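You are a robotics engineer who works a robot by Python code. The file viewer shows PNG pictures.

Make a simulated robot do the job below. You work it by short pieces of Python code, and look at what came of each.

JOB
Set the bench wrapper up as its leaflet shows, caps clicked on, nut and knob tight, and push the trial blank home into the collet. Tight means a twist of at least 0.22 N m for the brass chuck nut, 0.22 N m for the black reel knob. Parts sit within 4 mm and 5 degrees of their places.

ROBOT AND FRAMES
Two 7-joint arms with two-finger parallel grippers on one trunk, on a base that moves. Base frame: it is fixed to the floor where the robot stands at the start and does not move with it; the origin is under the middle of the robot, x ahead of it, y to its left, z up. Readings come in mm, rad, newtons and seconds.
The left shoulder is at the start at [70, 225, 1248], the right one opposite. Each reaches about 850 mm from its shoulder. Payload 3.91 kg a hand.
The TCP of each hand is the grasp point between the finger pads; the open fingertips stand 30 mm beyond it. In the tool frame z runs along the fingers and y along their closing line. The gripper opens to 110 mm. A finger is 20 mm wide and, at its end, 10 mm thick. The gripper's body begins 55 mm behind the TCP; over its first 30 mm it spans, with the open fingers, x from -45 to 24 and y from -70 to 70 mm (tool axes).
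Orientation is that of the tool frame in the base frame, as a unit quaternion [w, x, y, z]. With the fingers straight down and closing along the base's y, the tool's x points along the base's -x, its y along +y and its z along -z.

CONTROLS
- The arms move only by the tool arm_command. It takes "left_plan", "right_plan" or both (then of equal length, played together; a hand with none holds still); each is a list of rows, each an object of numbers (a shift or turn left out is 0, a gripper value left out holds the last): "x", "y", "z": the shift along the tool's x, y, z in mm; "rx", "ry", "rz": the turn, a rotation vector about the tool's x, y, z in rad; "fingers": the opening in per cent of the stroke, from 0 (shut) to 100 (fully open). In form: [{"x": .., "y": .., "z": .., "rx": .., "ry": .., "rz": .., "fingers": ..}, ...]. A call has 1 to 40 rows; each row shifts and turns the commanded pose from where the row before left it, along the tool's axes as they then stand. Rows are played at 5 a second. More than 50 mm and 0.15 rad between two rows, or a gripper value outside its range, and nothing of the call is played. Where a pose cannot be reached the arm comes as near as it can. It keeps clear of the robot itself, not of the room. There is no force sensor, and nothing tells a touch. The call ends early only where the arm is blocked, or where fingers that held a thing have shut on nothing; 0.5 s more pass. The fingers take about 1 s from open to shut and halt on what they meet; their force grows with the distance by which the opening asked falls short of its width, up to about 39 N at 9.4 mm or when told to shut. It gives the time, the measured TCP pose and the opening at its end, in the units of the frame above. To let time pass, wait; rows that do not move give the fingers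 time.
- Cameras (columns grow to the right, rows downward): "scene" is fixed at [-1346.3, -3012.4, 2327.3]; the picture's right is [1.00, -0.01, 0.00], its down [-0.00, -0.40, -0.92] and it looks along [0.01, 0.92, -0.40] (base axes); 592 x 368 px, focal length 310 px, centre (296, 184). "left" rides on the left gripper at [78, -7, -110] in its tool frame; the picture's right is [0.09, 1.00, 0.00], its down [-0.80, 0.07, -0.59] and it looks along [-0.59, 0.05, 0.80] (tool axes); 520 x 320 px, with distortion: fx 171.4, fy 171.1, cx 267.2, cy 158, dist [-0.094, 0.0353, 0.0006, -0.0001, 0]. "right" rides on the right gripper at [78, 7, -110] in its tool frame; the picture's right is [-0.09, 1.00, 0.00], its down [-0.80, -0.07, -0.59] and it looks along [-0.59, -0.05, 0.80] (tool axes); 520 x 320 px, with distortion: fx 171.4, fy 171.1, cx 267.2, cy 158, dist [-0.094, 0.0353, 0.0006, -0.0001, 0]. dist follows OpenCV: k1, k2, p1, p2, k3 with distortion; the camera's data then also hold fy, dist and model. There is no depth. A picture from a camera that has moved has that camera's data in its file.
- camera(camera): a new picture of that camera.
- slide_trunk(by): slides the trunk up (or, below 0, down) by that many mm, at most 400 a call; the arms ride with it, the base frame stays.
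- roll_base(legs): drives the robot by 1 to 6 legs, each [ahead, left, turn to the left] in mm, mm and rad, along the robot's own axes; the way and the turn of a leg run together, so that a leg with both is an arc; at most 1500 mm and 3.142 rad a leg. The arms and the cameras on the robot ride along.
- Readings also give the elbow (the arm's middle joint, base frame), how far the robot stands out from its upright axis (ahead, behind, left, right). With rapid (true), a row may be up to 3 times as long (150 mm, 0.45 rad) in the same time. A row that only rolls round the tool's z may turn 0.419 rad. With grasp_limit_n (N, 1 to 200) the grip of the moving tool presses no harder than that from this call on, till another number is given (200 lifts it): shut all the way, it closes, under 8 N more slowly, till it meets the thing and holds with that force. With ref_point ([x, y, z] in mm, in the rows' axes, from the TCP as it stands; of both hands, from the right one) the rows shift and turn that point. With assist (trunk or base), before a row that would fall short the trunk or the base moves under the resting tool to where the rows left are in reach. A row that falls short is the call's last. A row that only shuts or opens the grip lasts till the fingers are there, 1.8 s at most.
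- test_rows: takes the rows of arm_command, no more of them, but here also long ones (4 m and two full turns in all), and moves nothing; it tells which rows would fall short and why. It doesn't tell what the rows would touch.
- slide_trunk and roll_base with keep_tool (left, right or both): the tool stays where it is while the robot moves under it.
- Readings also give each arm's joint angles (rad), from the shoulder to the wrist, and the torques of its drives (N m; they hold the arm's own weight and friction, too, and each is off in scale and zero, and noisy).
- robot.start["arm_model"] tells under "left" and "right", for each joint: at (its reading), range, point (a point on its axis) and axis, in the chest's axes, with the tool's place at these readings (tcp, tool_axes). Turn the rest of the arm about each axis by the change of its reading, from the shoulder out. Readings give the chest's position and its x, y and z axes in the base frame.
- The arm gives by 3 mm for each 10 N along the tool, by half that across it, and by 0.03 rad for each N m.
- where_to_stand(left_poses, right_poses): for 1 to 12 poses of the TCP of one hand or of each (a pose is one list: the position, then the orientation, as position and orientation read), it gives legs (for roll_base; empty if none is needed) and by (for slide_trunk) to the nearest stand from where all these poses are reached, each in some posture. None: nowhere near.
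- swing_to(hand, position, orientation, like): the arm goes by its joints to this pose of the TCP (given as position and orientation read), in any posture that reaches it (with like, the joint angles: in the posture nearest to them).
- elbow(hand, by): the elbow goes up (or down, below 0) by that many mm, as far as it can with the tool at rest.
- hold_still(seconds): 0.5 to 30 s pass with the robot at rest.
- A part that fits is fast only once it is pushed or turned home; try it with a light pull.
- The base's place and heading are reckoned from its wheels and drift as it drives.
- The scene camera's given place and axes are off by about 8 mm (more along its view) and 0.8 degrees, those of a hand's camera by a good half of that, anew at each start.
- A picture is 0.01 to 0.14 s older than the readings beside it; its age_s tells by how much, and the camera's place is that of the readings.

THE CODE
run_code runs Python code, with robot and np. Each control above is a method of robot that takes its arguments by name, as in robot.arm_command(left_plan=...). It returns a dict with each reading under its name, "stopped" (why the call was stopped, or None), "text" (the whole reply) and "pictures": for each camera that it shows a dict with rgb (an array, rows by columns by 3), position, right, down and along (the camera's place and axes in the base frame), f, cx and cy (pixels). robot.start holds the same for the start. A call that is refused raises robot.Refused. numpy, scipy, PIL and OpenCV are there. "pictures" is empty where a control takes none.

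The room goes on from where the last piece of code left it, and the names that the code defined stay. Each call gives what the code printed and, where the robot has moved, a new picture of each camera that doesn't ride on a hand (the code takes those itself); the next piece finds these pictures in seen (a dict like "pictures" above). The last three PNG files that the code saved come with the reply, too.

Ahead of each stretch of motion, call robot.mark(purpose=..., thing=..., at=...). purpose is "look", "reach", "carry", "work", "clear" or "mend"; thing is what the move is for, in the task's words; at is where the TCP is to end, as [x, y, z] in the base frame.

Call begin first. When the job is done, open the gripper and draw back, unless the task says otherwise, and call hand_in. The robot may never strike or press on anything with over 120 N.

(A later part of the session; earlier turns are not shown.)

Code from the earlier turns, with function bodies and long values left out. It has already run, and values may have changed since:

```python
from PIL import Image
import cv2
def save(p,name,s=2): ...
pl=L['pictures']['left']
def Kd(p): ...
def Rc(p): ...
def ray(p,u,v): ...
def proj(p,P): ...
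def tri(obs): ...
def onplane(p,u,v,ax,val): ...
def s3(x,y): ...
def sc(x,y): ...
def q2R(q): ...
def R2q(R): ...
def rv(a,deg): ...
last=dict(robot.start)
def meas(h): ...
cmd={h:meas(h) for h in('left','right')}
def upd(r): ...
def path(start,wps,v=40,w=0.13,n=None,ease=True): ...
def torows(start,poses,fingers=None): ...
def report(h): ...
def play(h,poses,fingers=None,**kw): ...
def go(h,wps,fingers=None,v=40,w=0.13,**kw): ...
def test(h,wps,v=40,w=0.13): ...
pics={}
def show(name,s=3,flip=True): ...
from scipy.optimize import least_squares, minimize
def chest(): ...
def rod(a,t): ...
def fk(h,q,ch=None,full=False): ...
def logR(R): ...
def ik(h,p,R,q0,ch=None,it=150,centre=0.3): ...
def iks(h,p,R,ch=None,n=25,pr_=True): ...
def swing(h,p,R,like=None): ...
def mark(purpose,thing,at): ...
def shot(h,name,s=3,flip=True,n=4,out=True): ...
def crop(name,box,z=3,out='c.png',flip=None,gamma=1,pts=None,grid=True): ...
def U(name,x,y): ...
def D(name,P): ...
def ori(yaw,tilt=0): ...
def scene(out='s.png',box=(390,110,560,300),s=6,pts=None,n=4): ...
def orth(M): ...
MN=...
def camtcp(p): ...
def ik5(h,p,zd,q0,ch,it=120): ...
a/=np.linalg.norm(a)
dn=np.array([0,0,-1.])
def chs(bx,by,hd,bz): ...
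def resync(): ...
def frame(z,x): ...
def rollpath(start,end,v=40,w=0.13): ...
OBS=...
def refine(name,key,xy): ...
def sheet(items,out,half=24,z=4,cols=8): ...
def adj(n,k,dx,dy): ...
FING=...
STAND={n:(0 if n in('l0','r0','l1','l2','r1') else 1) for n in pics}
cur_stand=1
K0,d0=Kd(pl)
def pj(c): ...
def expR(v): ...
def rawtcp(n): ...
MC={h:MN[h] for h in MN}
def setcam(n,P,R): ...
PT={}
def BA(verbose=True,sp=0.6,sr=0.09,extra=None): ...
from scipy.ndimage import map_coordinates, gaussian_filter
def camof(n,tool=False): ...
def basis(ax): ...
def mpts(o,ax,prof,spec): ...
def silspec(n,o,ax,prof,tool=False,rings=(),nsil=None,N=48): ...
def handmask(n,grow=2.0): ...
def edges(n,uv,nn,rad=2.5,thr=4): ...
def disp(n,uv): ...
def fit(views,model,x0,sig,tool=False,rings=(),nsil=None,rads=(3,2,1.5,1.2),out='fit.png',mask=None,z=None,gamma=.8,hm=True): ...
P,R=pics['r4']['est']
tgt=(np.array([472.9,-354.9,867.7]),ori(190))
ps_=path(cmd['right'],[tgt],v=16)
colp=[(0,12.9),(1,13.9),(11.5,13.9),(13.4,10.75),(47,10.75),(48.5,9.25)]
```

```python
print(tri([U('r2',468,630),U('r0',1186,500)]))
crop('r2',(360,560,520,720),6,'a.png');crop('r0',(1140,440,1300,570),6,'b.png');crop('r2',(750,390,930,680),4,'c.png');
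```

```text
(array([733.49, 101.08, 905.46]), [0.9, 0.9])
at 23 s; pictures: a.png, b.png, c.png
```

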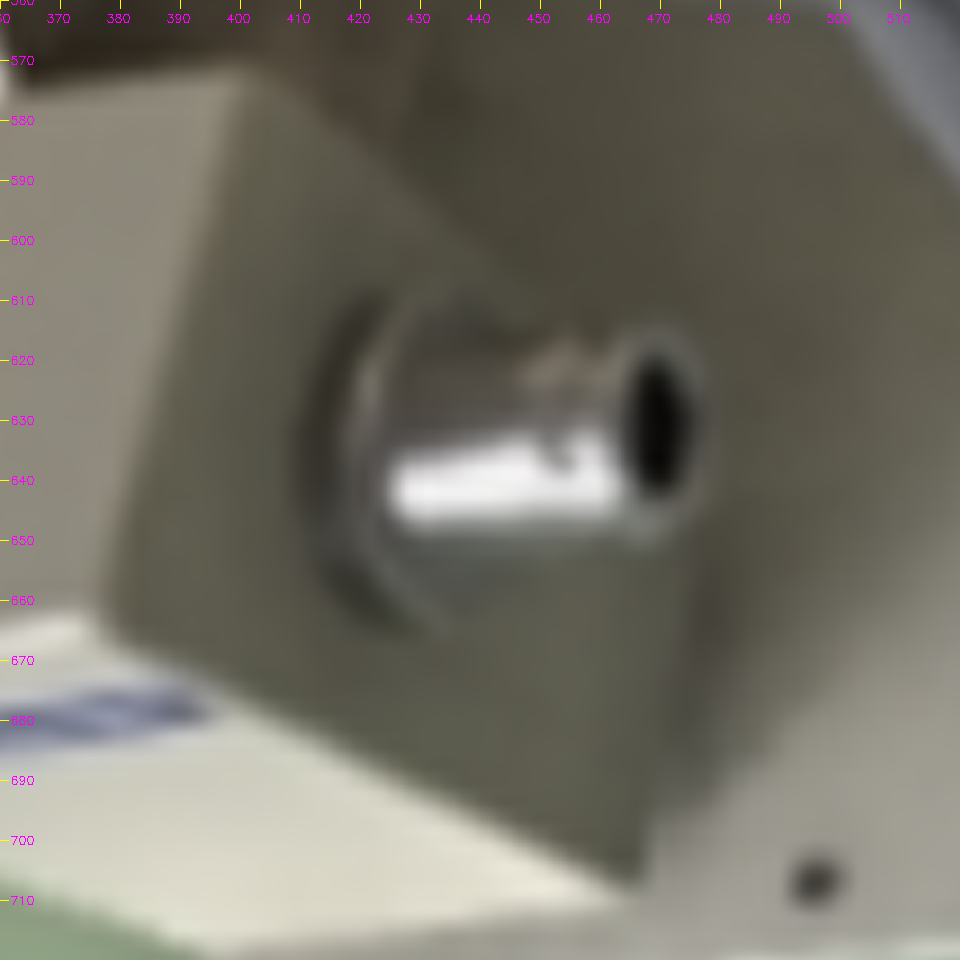

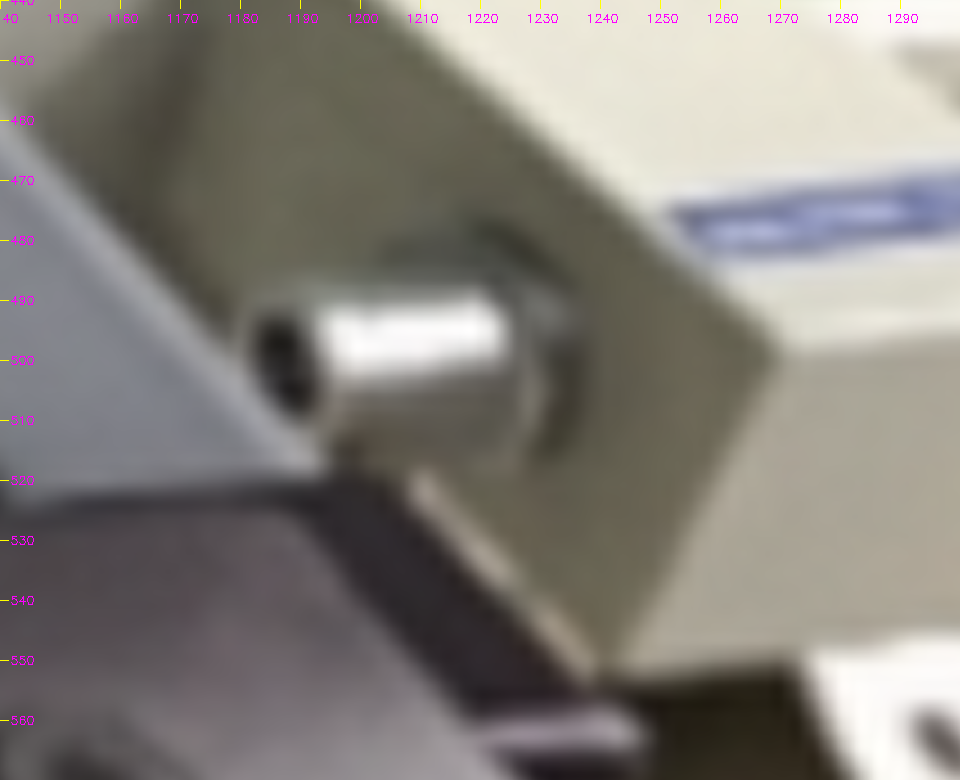

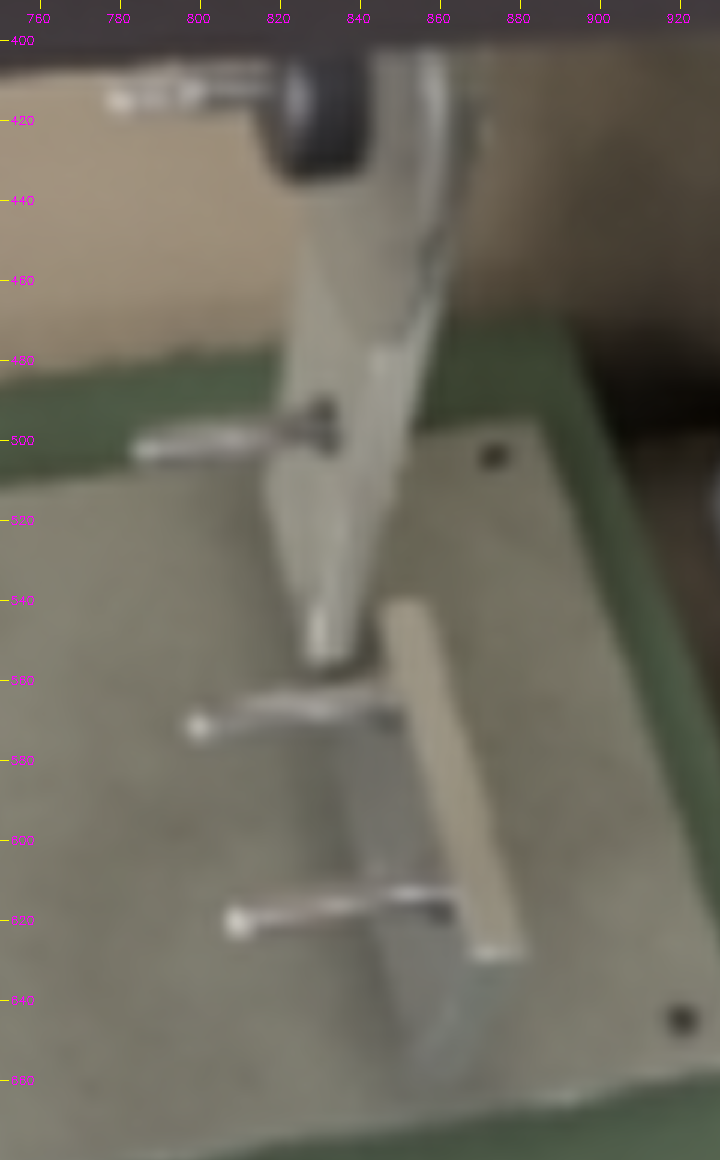

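```python
def setaxis(deg):
    global a,ex
    a=np.array([-np.sin(np.radians(deg)),np.cos(np.radians(deg)),0]);ex=np.array([a[1],-a[0],0])
setaxis(3.55);ez=np.array([0,0,1.])
M0=np.array([734.5,100,906]);Rs=frame(a,ez)
p0,R0=cmd['right']
w1=(p0+[0,0,60],R0)
w2=(M0-75*ex-100*a+62*ez,Rs)
wm=(np.array([560,-190,985.]),R0@expR(logR(R0.T@Rs)*.5))
def simq(h,poses,every=3):
    q=np.array(last[h+'_joint angles'])
    for i,(p,R) in enumerate(poses):
        q,ep,er,mg=ik(h,p,R,q,it=25)
        if i%every==0 or i==len(poses)-1: pts=fk(h,q,None,True)[2];print(p,q,'%.1f %.2f'%(ep,mg),'elb',pts[3],'j5',pts[4],'j6',pts[5])
simq('right',path(cmd['right'],[w1,wm,w2]))
r=test('right',[w1,wm,w2])
if 'every row' in r['text']:
    mark('carry','collet',M0-31*a);go('right',[w1,wm,w2]);shot('right','r6');shot('left','l4')
```

```text
[ 472.9  -354.9   886.72] [ 0.18  2.05 -1.02  2.   -0.66  0.14 -1.54] 0.0 0.51 elb [ 289.15 -328.61 1370.94] j5 [ 470.73 -344.48 1150.95] j6 [ 472.88 -354.89 1076.73]
[ 493.3  -316.28  941.12] [ 0.5   2.14 -1.14  2.1  -0.72  0.32 -1.69] 0.0 0.42 elb [ 238.01 -317.53 1379.76] j5 [ 459.71 -335.99 1200.52] j6 [ 472.17 -347.06 1127.42]
[ 525.12 -256.04  962.05] [ 0.68  2.11 -1.24  2.12 -0.63  0.52 -1.86] 0.0 0.40 elb [ 219.23 -322.45 1357.94] j5 [ 456.35 -331.59 1198.86] j6 [ 481.52 -336.81 1128.42]
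[ 556.94 -195.79  982.99] [ 0.74  2.02 -1.28  2.1  -0.49  0.72 -1.96] 0.0 0.42 elb [ 229.51 -333.67 1334.67] j5 [ 469.7  -325.15 1180.21] j6 [ 506.17 -322.95 1114.73]
[ 594.95 -128.73  979.39] [ 0.64  1.79 -1.24  2.   -0.29  0.86 -2.06] 0.0 0.51 elb [ 278.71 -351.69 1288.48] j5 [ 508.74 -307.   1125.05] j6 [ 553.27 -292.35 1066.53]
[633.61 -60.94 973.18] [ 0.6   1.46 -1.16  1.81 -0.31  1.01 -2.25] 0.0 0.70 elb [ 336.78 -350.43 1209.3 ] j5 [ 571.14 -271.62 1066.16] j6 [ 616.07 -246.15 1011.81]
[665.84  -4.45 968.  ] [ 0.86  1.17 -1.44  1.59 -0.22  1.19 -2.36] 0.0 0.64 elb [ 404.58 -323.06 1162.27] j5 [ 630.52 -224.83 1017.62] j6 [ 677.58 -194.09  967.99]
every row is in reach
right pos [664.5  -7.6 965.9] err [-1.34 -3.15 -2.1 ] rot err deg [-0.35  0.33 -0.34] open 0.0 stopped stopped in row 19 (right hand): the held thing left the tool; the commanded pose is now the measured one t 27.4
   q [ 0.63  1.14 -1.08  1.58 -0.59  1.15 -2.6 ] tq [14.4   9.73  8.26  3.3   0.67  0.73  0.  ]
time_s: 27.4
left_position: [725.8, 569.5, 1089.1]
left_orientation: [0.233, 0.406, 0.877, -0.111]
left_opening: 110.1
left_joint angles: [1.525, 1.436, -1.267, 1.667, -1.393, 0.321, 1.002]
left_joint torques: [11.28, 1.2, 9.1, 0.52, 1.01, 0.38, 0.06]
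left_elbow: [357.1, 690.0, 1253.1]
right_position: [664.5, -7.6, 965.9]
right_orientation: [-0.514, 0.489, 0.514, 0.483]
right_opening: 0.0
right_joint angles: [0.63, 1.138, -1.082, 1.581, -0.592, 1.154, -2.601]
right_joint torques: [14.4, 9.73, 8.26, 3.3, 0.67, 0.73, 0.0]
right_elbow: [394.1, -319.9, 1138.7]
right joints allow a turn about the tool's z of: [6.109, -1.396]
trunk travel left (down, up): [-743.0, 197.0]
robot x, y, heading: [227.3, 171.3, 0.0]
stands out: [563.0, 265.0, 580.0, 560.0]
chest position: [233.3, 170.9, 1248.2]
chest axes: [[1.0, 0.0034, -0.0037], [-0.0034, 1.0, -0.0007], [0.0037, 0.0007, 1.0]]
stopped in row 19 (right hand): the held thing left the tool; the commanded pose is now the measured one
at 28 s; pictures: scene, r6.png, l4.png
```

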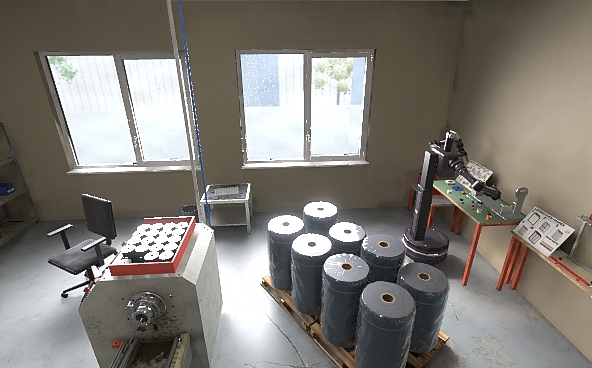

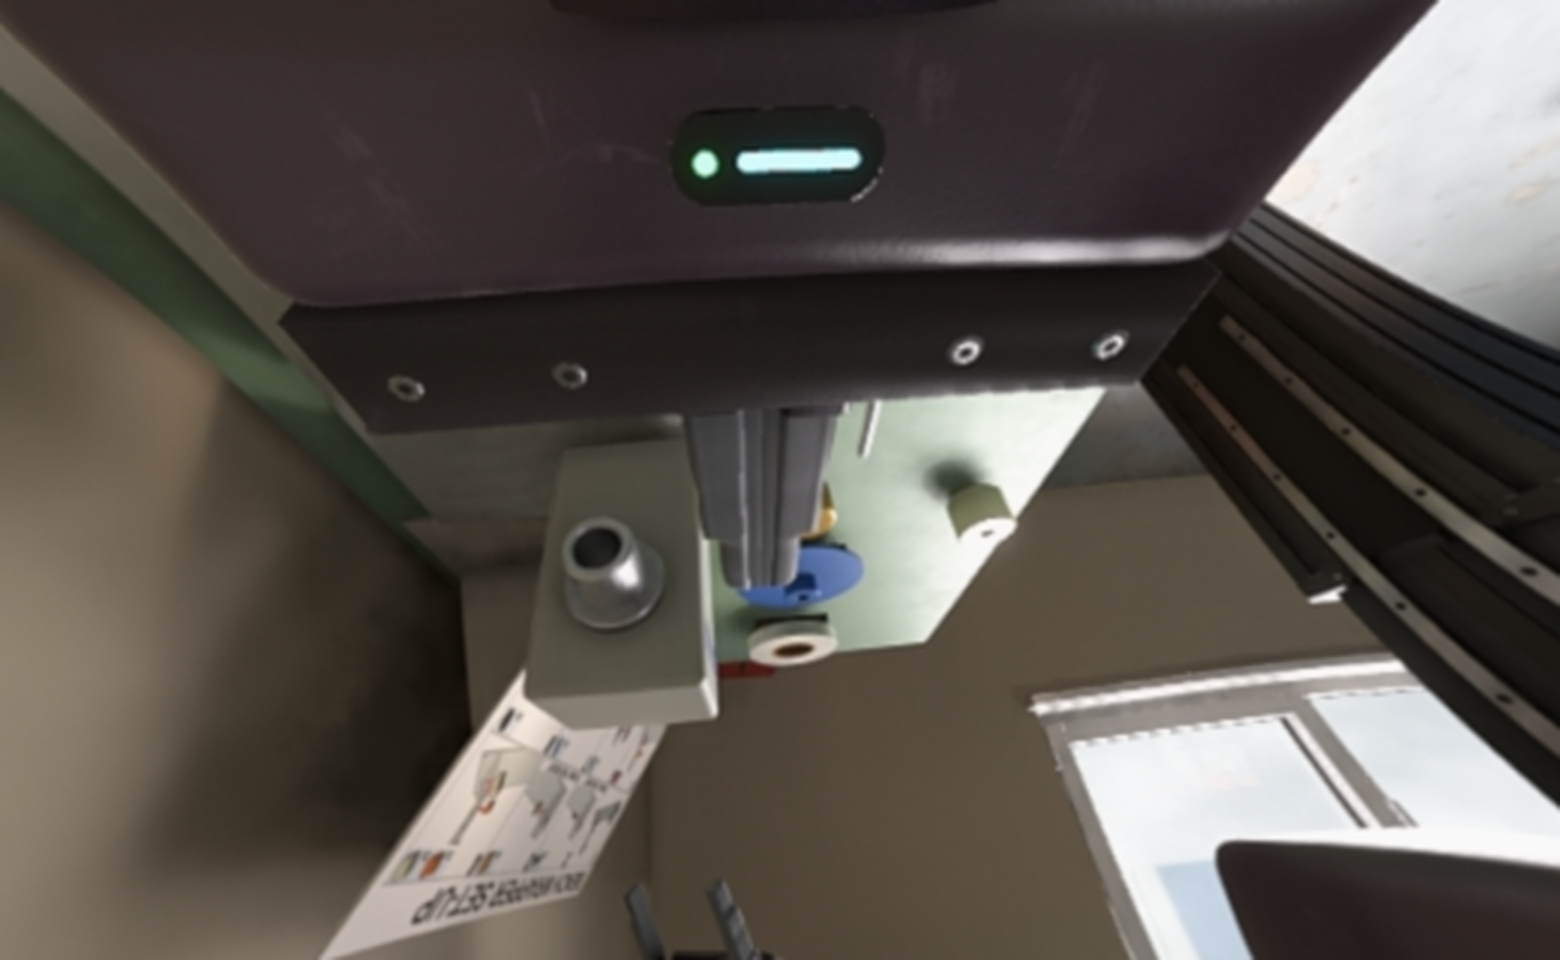

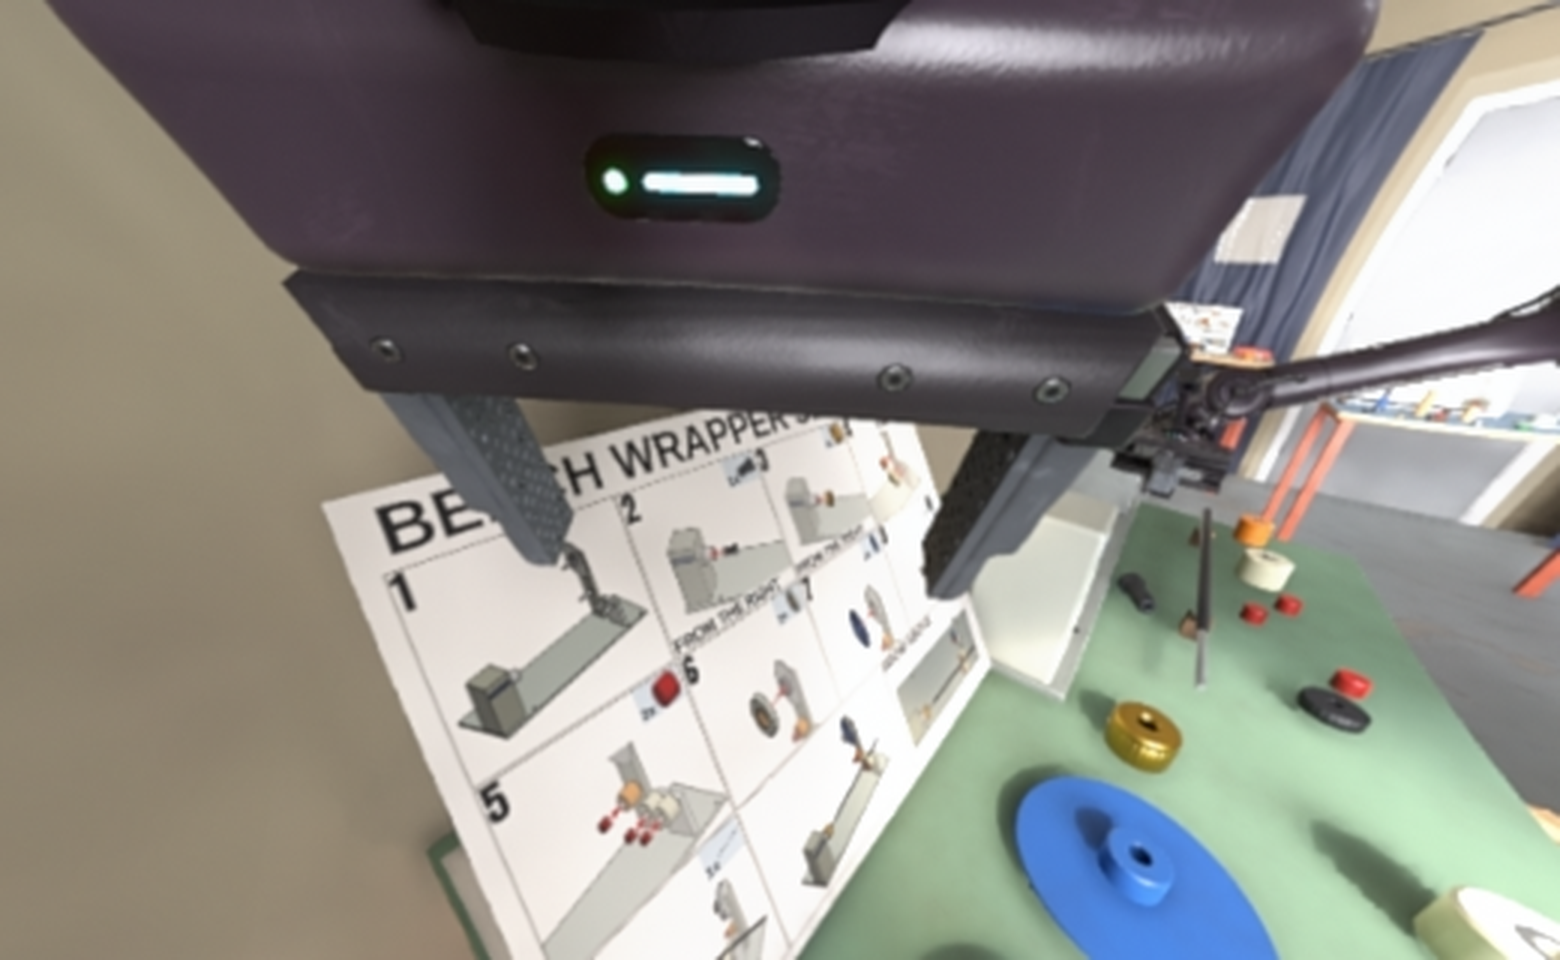

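```python
cmd['right']=rawtcp('r6')
shot('left','l5',out=False)
for n in('r6','l4','l5'):setcam(n,*rawtcp(n))
crop('l5',(1080,540,1240,660),8,'a.png',gamma=.7);crop('l5',(1060,300,1400,520),4,'b.png',gamma=.6);crop('r6',(510,430,740,740),4,'c.png',gamma=.8)
print(onplane(*U('l5',1125,579),2,813),onplane(*U('l5',1148,606),2,811))
```

```text
[663.31 -50.63 813.  ] [630.93  -8.29 811.  ]
at 28 s; pictures: a.png, b.png, c.png
```

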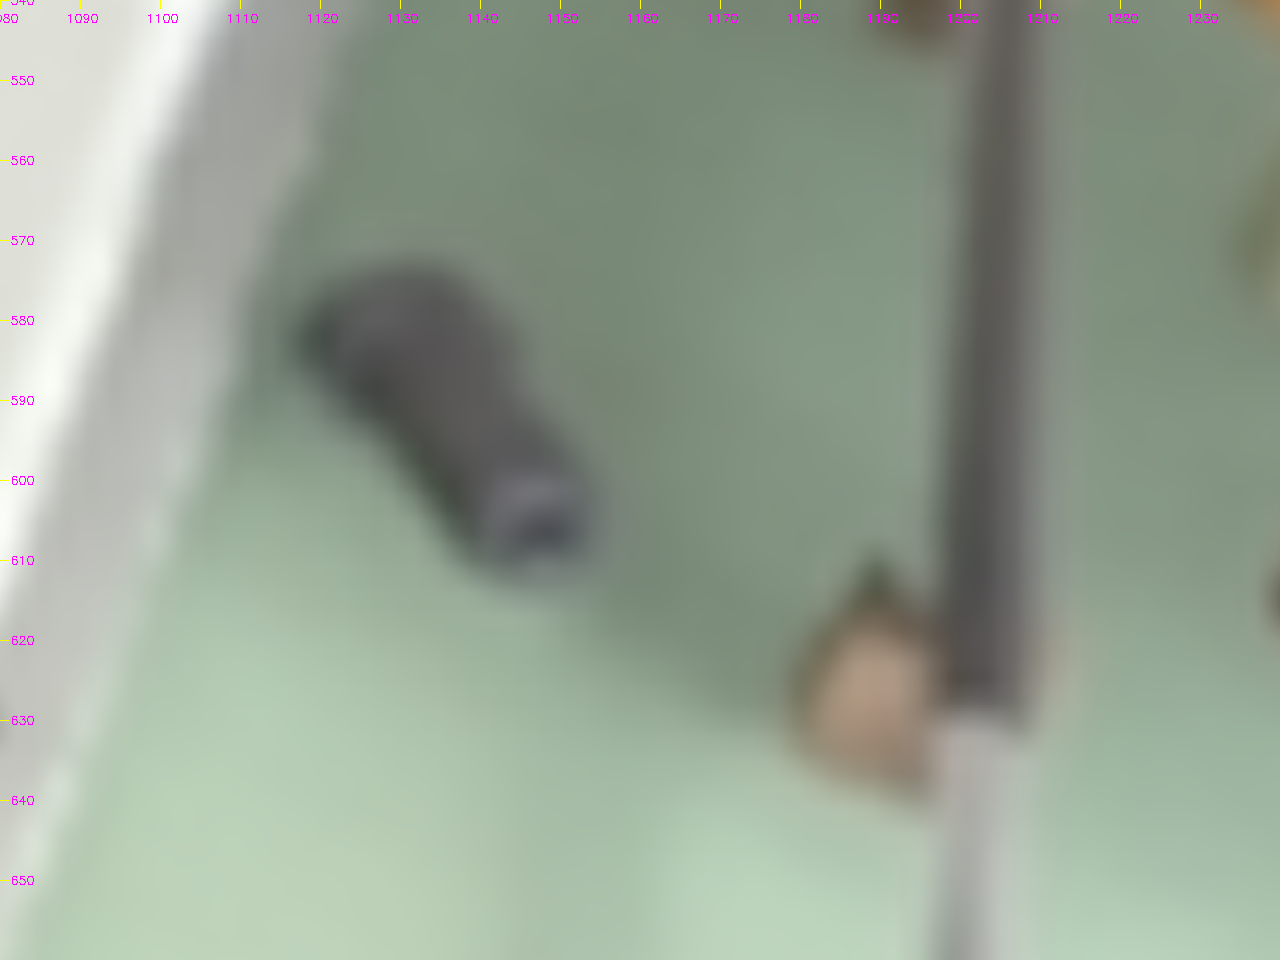

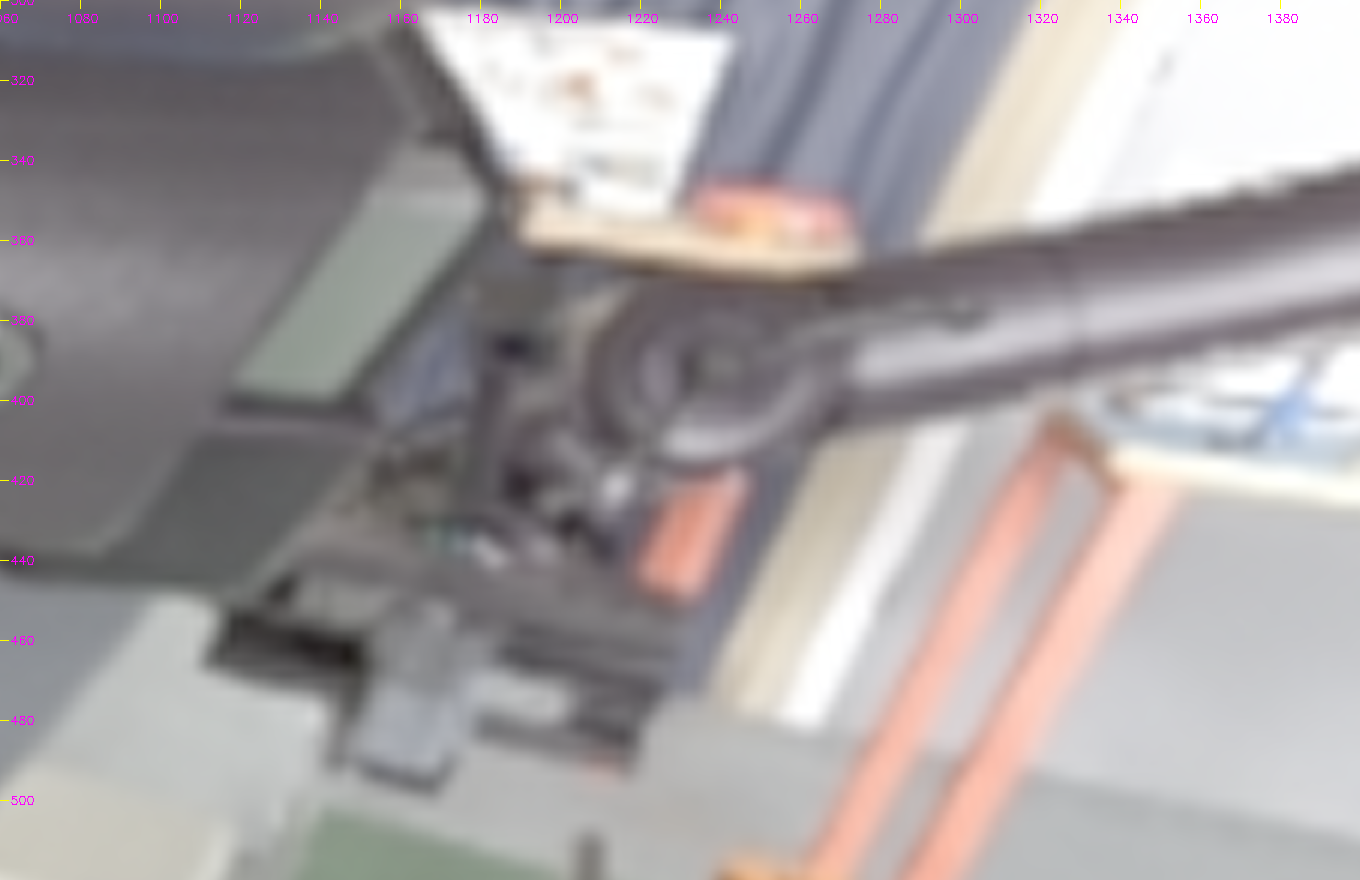

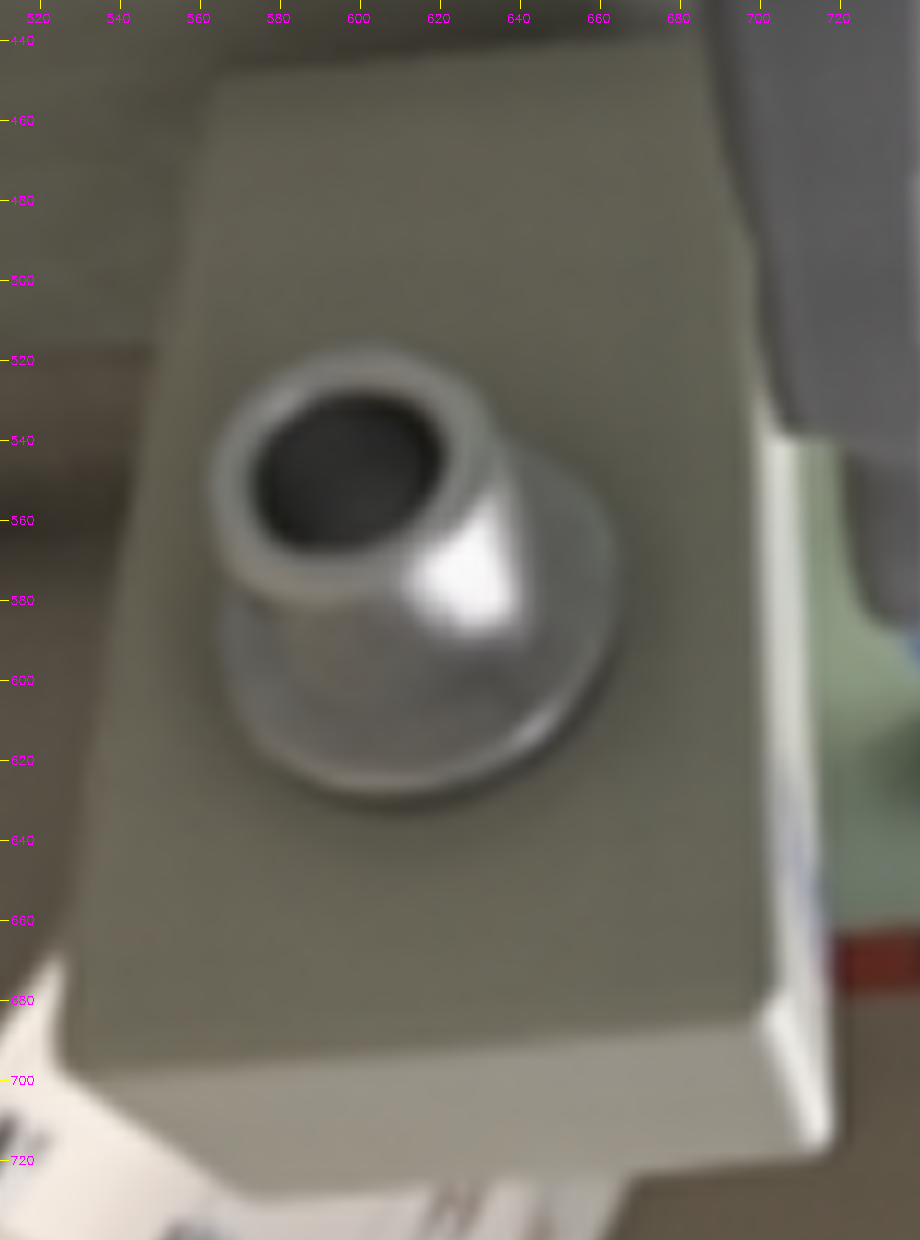

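```python
d=np.array([-0.61,0.79,0]);Rg=frame(dn,d)
tgt=(np.array([650,-33,895.]),Rg)
simq('right',path(cmd['right'],[tgt]))
r=test('right',[tgt])
if 'every row' in r['text']:
    mark('mend','collet',[650,-33,832]);go('right',[tgt],fingers=40,grasp_limit_n=200);shot('right','r7');setcam('r7',*rawtcp('r7'))
```

```text
[663.4   -8.67 963.47] [ 0.81  1.17 -1.31  1.59 -0.48  1.15 -2.55] 0.0 0.46 elb [ 402.11 -321.5  1160.41] j5 [ 640.29 -227.37 1033.79] j6 [ 677.34 -197.77  975.72]
[660.18 -14.51 947.04] [ 1.33  1.18 -1.8   1.66 -0.64  0.95 -2.71] 0.0 0.29 elb [ 428.94 -322.15 1213.03] j5 [ 660.84 -209.34 1090.07] j6 [ 688.36 -185.73 1024.44]
[656.97 -20.35 930.61] [ 1.53  1.13 -1.91  1.75 -0.87  0.64 -2.83] 0.0 0.17 elb [ 446.83 -315.04 1236.99] j5 [ 671.21 -170.72 1134.8 ] j6 [ 688.25 -151.69 1064.3 ]
[653.75 -26.19 914.17] [ 1.65  1.03 -1.98  1.85 -1.02  0.32 -2.83] 0.0 0.17 elb [ 471.43 -299.93 1254.91] j5 [ 668.17 -115.64 1160.3 ] j6 [ 676.55 -101.39 1087.17]
[650.54 -32.03 897.74] [ 1.75  0.85 -2.1   1.94 -1.12  0.02 -2.72] 0.0 0.28 elb [ 511.23 -265.23 1277.09] j5 [ 654.68  -46.45 1162.29] j6 [ 654.49  -42.92 1087.39]
[650. -33. 895.] [ 1.77  0.8  -2.14  1.95 -1.13 -0.02 -2.69] 0.0 0.31 elb [ 519.58 -255.83 1282.19] j5 [ 651.31  -33.72 1159.97] j6 [ 649.98  -33.02 1085.  ]
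every row is in reach
right pos [650.1 -32.3 895.1] err [0.1 0.7 0.1] rot err deg [-0.25 -0.26  0.12] open 39.9 stopped None t 31.4
   q [ 1.55  0.87 -1.84  1.94 -1.3  -0.12 -2.74] tq [17.96 -0.46  8.5   0.32 -0.01  0.07 -0.03]
at 31 s; pictures: scene, r7.png
```

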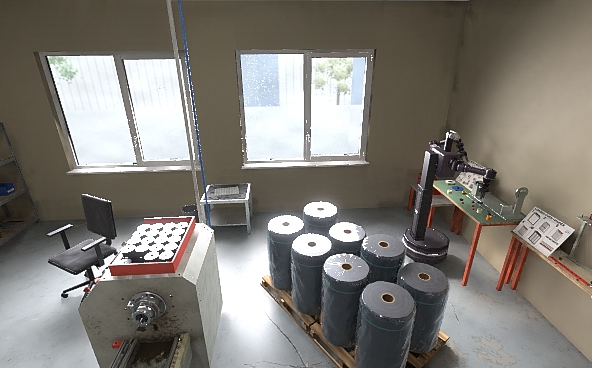

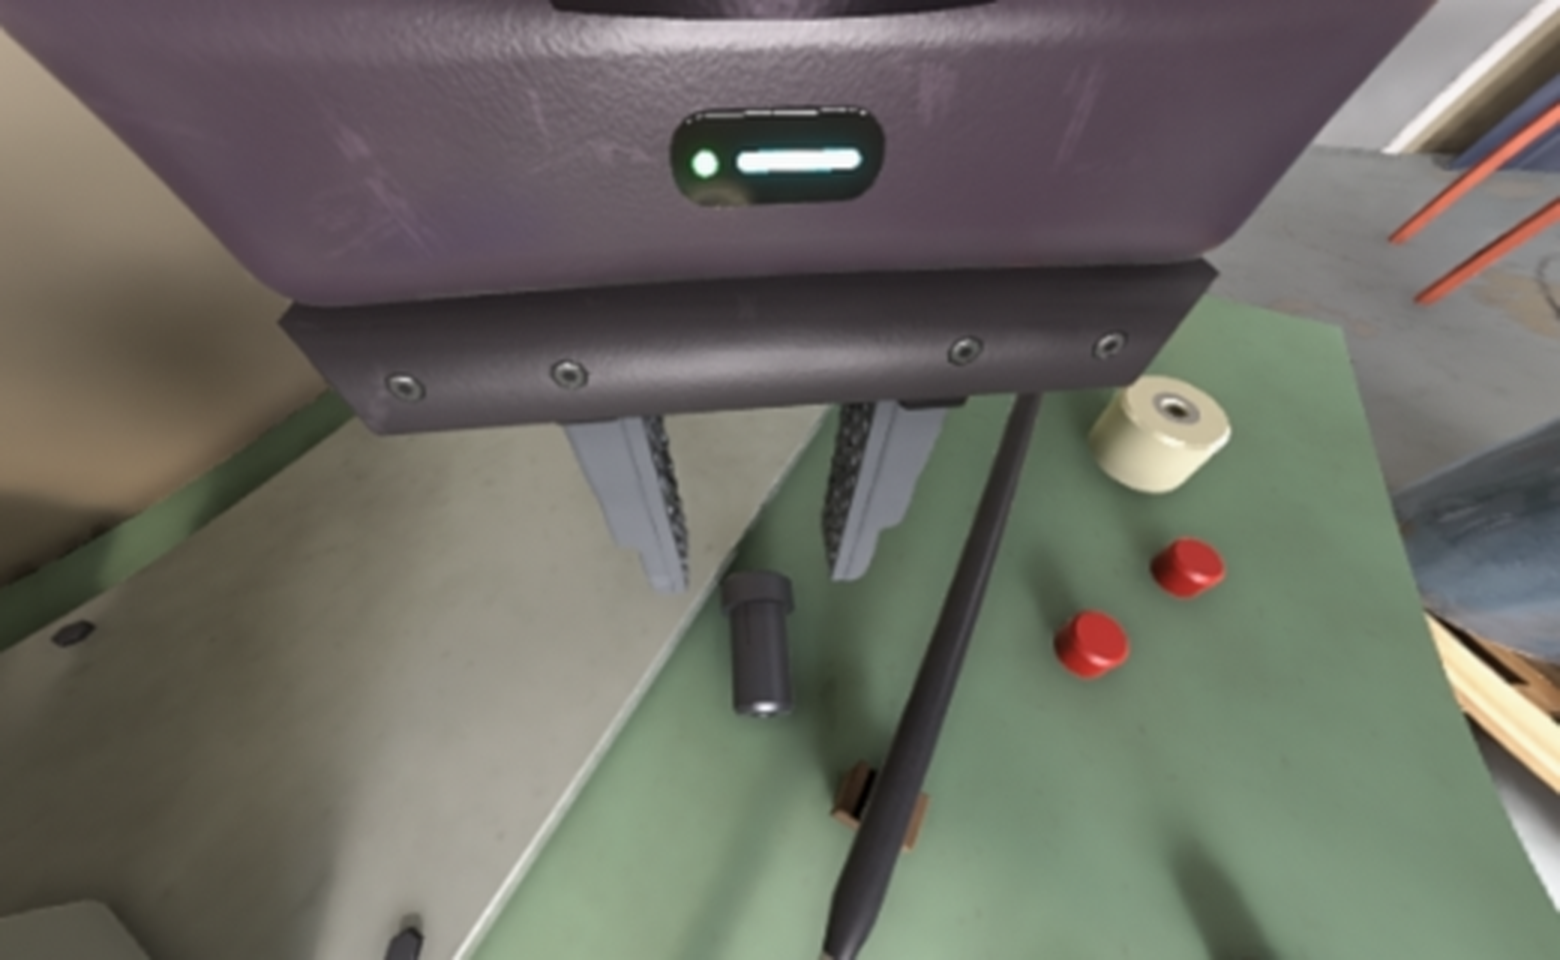

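```python
OBS['r5']={'orange':(680,835),'w2':(1308,822),'tc':(599,493)}
OBS['r6']={'mouth':(597,548),'h1':(702,685),'h2':(523,699),'bl_l':(864,456),'w1':(988,532),'flange':(804,596),'tc2':(927,643)}
OBS['r7']={'w2':(1176,408),'cap3':refine('r7','cap3',(1189,567)),'cap2':refine('r7','cap2',(1093,644)),'tc':(1342,327)}
OBS['r2'].update(mouth=(469.5,631.3),h1=(376,666),h2=(401,571));OBS['r0'].update(mouth=(1187.5,501.5),h1=(1271,499),h2=(1243,555))
s=BA()
xc=fit(['r7','l5'],lambda x:(x[:3],[np.cos(x[3]),np.sin(x[3]),x[4]],[(0,x[5]-1),(1,x[5]),(x[6],x[5]),(x[6]+.3,x[7]),(x[8]-1.5,x[7]),(x[8],x[7]-1.5)]),[663,-48,814,2.23,-.09,14,11.5,10.8,48.3],[4,4,1,.1,.01,.3,2,.5,1],rads=(4,3,2,1.2),out='a.png')
for q in[(455,955),(600,735),(700,595),(820,420)]:print(onplane(*U('r7',*q),2,809.5))
for q in[(467,958),(610,740)]:print(onplane(*U('r7',*q),2,799.5))
xm=fit(['r6','r2'],lambda x:(x[:3],a,[(0,x[3]),(0,x[4])]),[*PT['mouth'],12,17],[2,2,2,2,2],rings=(0,1),nsil=0,rads=(1.5,1.2),out='b.png')
```

```text
cost 81.90259395499122 n 145
L [-3.55 -4.35  1.97  0.12  0.02 -0.14] [0.55 0.43 0.95 0.1  0.14 0.11]
R [-5.91 -0.47  4.08 -0.17  0.19  0.2 ] [0.43 0.33 0.77 0.08 0.1  0.08] fing [ 0.41 -1.2 ]
stands [-2.06 -0.73 -0.06]
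l0 [0.11 0.14 0.13 0.02 0.   0.01]
r0 [ 0.07 -0.02 -0.07 -0.01 -0.01 -0.02]
l2 [-0.21 -0.13 -0.02 -0.    0.02 -0.02]
r2 [-0.08 -0.23  0.1  -0.02  0.05 -0.04]
l3 [-0.08  0.08  0.01 -0.01 -0.    0.02]
r3 [-0.14 -0.14  0.05 -0.   -0.   -0.01]
r4 [ 0.11  0.4   0.08  0.02 -0.    0.02]
r5 [ 0.35 -0.02 -0.26 -0.03  0.01 -0.03]
r6 [ 0.17  0.02 -0.19 -0.01 -0.05 -0.03]
r7 [-0.31 -0.09  0.16 -0.    0.    0.04]
{'l0': {'bl_l': [-0.9, 0.4], 's1': [0.4, -1.8]}, 'r0': {}, 'l2': {}, 'r2': {'h1': [0.0, 0.7]}, 'l3': {'bl_l': [-0.7, -0.4]}, 'r3': {}, 'r4': {}, 'r5': {}, 'r6': {}, 'r7': {}, 'Fr3': [[0.1, -0.0], [-0.3, -0.2], [0.0, 0.2], [-0.0, -0.3]], 'Fr4': [[-0.6, 0.0], [0.1, 1.1], [0.7, -0.0], [0.8, -0.1]], 'Fl1': [[0.0, 0.0], [-0.4, -0.0], [0.2, 0.1], [0.1, -0.2]]}
tc [ 426.06 -424.74  798.45] [0.66 0.59 1.31]
collet [ 471.93 -354.82  847.76] [0.54 0.48 1.34]
orange [ 543.91 -366.39  834.07] [0.44 0.45 1.67]
cap1 [464.81 -16.18 808.15] [0.71 1.03 1.2 ]
cap2 [534.09 -95.17 808.45] [0.52 0.69 1.12]
knob [482.34  51.99 817.55] [0.65 0.87 1.08]
nut [601.77 219.49 828.6 ] [0.73 0.87 0.98]
bl_r [ 603.4  -358.06  832.13] [0.91 0.64 1.82]
bl_l [573.61 138.4  832.19] [0.65 0.89 0.89]
s1 [682.2  105.38 811.77] [0.91 0.99 1.31]
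tc2 [361.95 612.14 806.31] [1.66 3.44 2.52]
cap3 [ 503.73 -153.53  808.19] [0.43 0.57 0.97]
w1 [441.62 243.15 835.86] [0.82 0.98 0.95]
w2 [ 531.17 -220.42  834.81] [0.39 0.55 0.97]
s2 [ 711.53 -362.37  809.94] [1.71 0.76 2.57]
flange [586.91 351.37 833.63] [0.71 0.83 0.86]
mouth [727.74  95.35 915.94] [0.97 1.82 1.54]
h1 [682.87 138.85 969.29] [0.78 1.39 0.97]
h2 [768.91 144.43 968.88] [1.15 1.73 1.09]
s3 [ 913.51 -349.24  804.7 ] [3.82 1.09 3.22]
p3 [ 852.45 -218.61  909.7 ] [2.11 1.11 1.9 ]
fit [659.31 -46.33 814.09   2.19  -0.09  14.08  11.64  10.64  44.94] sd [0.22 0.3  0.43 0.01 0.01 0.16 0.56 0.13 0.34] rms px 0.26
[669.61  98.75 809.5 ]
[674.69  30.87 809.5 ]
[676.58 -31.4  809.5 ]
[ 681.88 -142.8   809.5 ]
[669.11 100.83 799.5 ]
[673.84  30.21 799.5 ]
fit [728.06  96.56 915.23  11.14  16.54] sd [0.19 0.48 0.34 0.12 0.17] rms px 0.36
at 31 s; pictures: a.png, b.png
```

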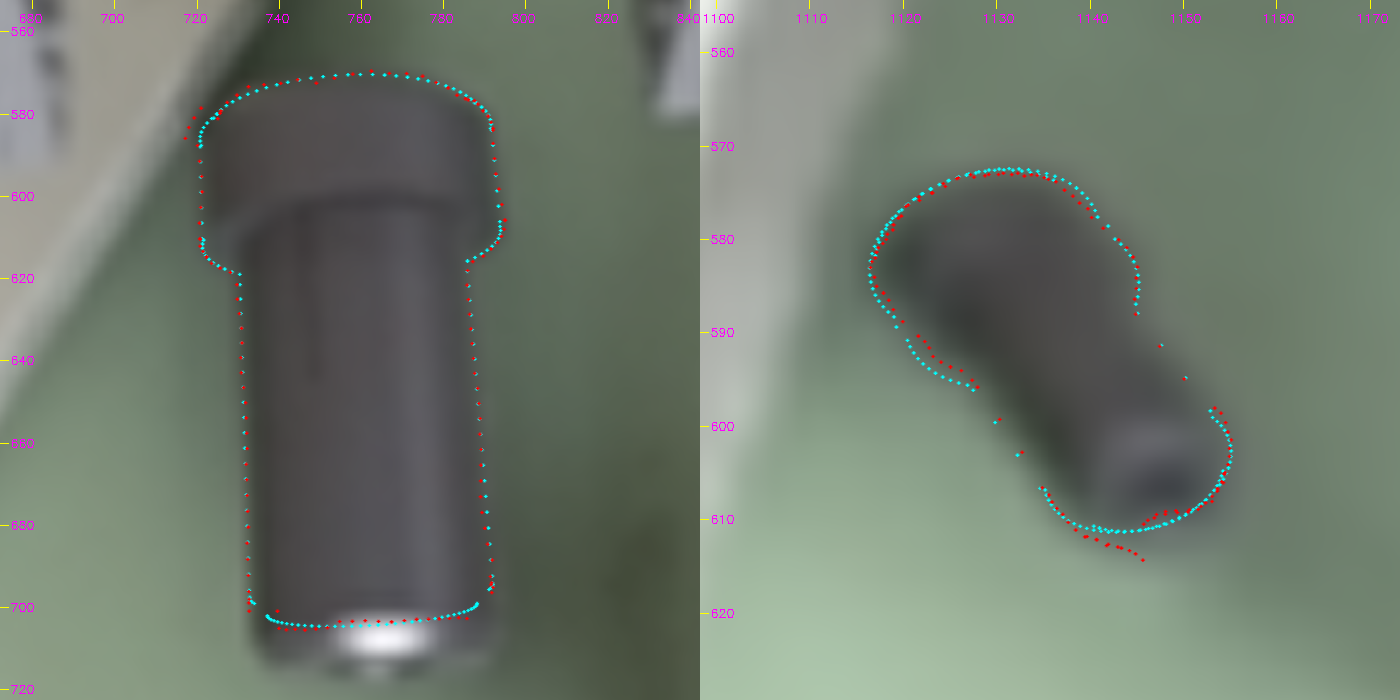

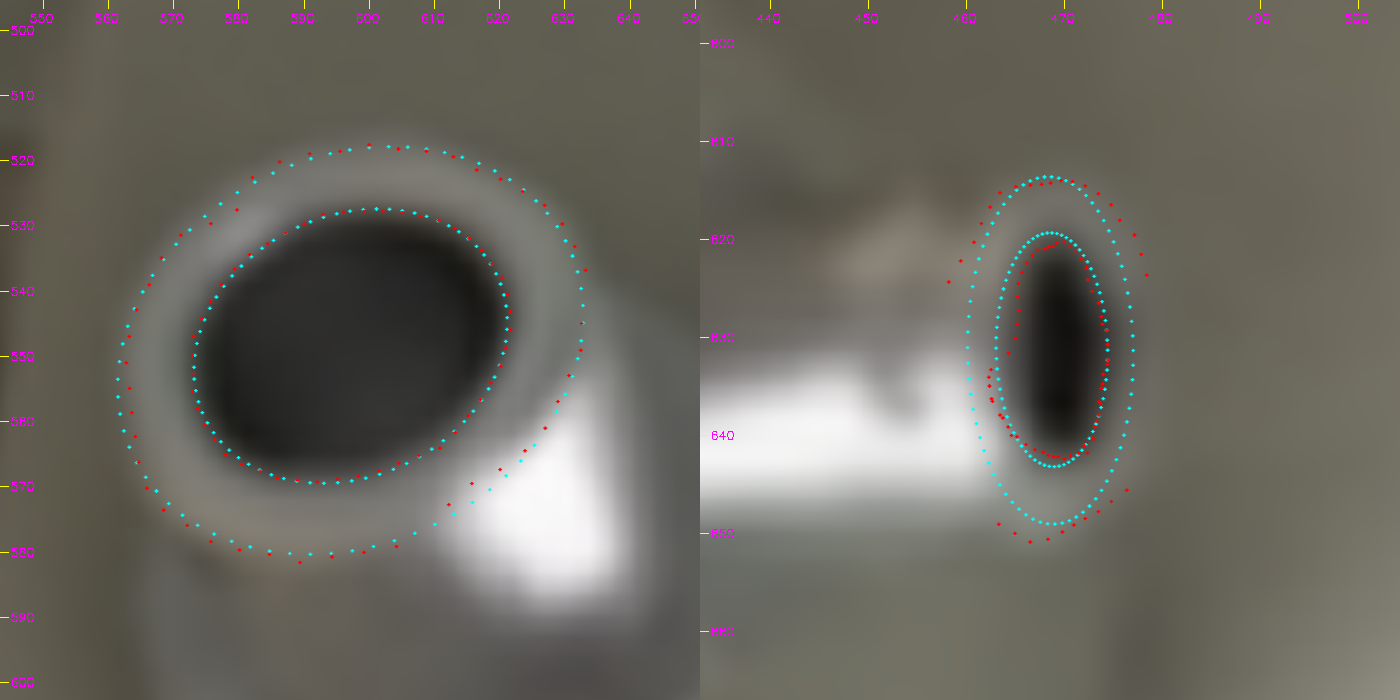

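```python
d=np.array([np.cos(2.19),np.sin(2.19),-0.092]);d/=np.linalg.norm(d)
zt=dn-d*(dn@d);Rg=frame(zt,d)
c=np.array([659.3,-46.3,814.2])+23.0*d
tgt=(c-20.3*Rg[:,2],Rg);print(tgt[0],pics['r7']['est'][0]-cmd['right'][0])
mark('mend','collet',tgt[0])
ps_=path(cmd['right'],[(tgt[0]+[0,0,28],Rg),tgt],v=13)
play('right',ps_,fingers=29)
shot('right','r8',out=False);setcam('r8',*rawtcp('r8'));print(rawtcp('r8')[0]-tgt[0]);crop('r8',(600,400,920,720),3,'a.png');
```

```text
[644.93 -26.13 832.31] [-0.77  0.91  1.  ]
right pos [645.1 -26.4 831.2] err [ 0.17 -0.27 -1.11] rot err deg [-0.06 -0.13 -0.04] open 29.0 stopped None t 33.6
   q [ 1.49  0.76 -1.99  1.87 -1.17 -0.28 -2.67] tq [18.2   1.13  7.73  1.09 -0.02  0.01 -0.12]
[ 0.18 -0.48 -1.13]
at 34 s; pictures: scene, a.png
```

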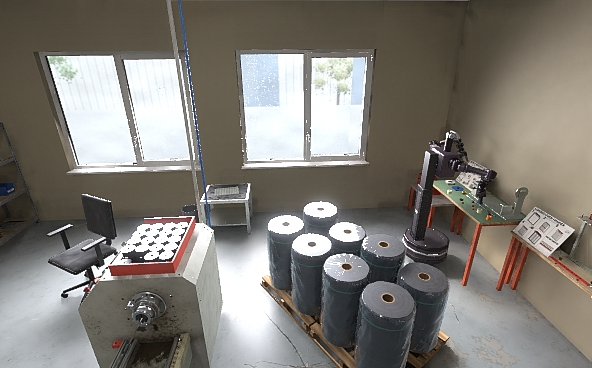

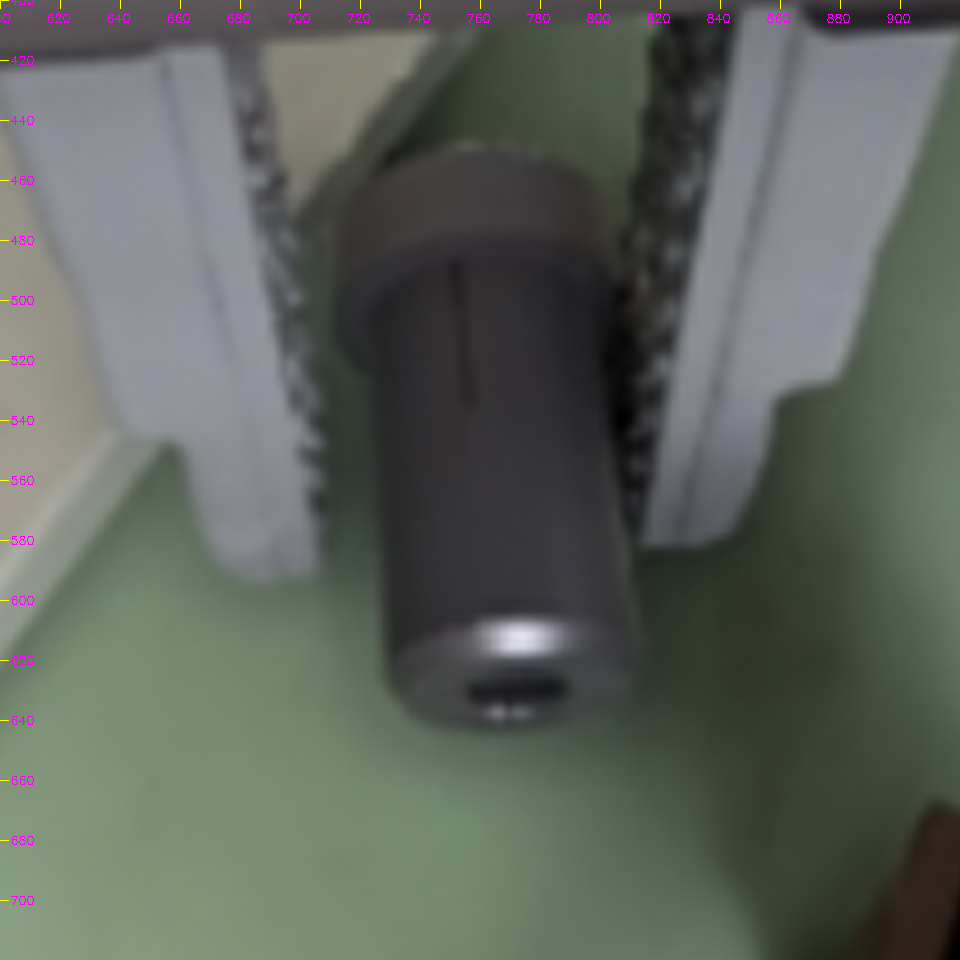

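```python
colp=[(0,13),(1,14),(11.7,14),(12,10.7),(46.3,10.7),(48.3,8.7)]
def grip(h,mm,**kw):
    r=robot.arm_command(**{h+'_plan':[{'fingers':float(min(100,mm/1.1))}]},**kw);upd(r);report(h);return r
def snap(h,n,out=False,**kw):
    shot(h,n,out=out,**kw);STAND[n]=cur_stand;setcam(n,*rawtcp(n));P,R=rawtcp(n);print(n,'tcp',P,'off',P-cmd[h][0],np.degrees(logR(R@cmd[h][1].T)))
grip('right',0)
snap('right','r9')
xh=fit(['r9'],lambda x:(x[:3],[1,x[3],x[4]],colp),[-23,0,19.5,0,0],[3,1,1.0,.01,.01],tool=True,out='a.png',rads=(2,1.5,1))
M0=np.array([728,96,915.5]);Rv=frame(dn,a)
if 19<last['right_opening']<23.5:
    p0,R0=cmd['right'];pre=(M0-(25.3+9)*a+19.5*ez,Rv)
    wp=[(p0+[0,0,60],R0),(pre[0]-25*a-20*ex-10*ez,Rv),pre]
    r=test('right',wp)
    if 'every row' in r['text']:
        mark('carry','collet',pre[0]+23*a);go('right',wp,v=25,w=.1);snap('right','r10',out=True)
        xh2=fit(['r10'],lambda x:(x[:3],[1,x[3],x[4]],colp),xh,[3,1,1.0,.01,.03],tool=True,out='b.png',rads=(2,1.5,1))
```

```text
right pos [645.  -26.6 831.6] err [ 0.07 -0.47 -0.71] rot err deg [-0.06 -0.13 -0.04] open 21.0 stopped None t 34.4
   q [ 1.49  0.76 -1.99  1.87 -1.17 -0.28 -2.66] tq [18.96 -0.07  8.04  1.02 -0.14 -0.05 -0.02]
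r9 tcp [644.96 -26.81 831.59] off [ 0.03 -0.68 -0.72] [-0.09 -0.07  0.02]
fit [-24.47   0.12  21.92  -0.     0.  ] sd [0.35 0.38 0.65 0.01 0.01] rms px 0.15
every row is in reach
right pos [730.6  61.6 934.4] err [ 0.48 -0.17 -0.6 ] rot err deg [ 0.17 -0.16  0.26] open 21.0 stopped None t 37.1
   q [ 1.73  0.46 -1.95  1.6  -1.25  0.13 -2.06] tq [23.79  0.35  8.98 -1.4   0.11  0.03 -0.09]
r10 tcp [730.42  61.88 934.21] off [ 0.3   0.11 -0.79] [ 0.15 -0.16  0.27]
fit [-22.74   0.03  20.66  -0.    -0.02] sd [0.32 0.31 0.48 0.01 0.03] rms px 0.20
at 37 s; pictures: scene, a.png, r10.png, b.png
```

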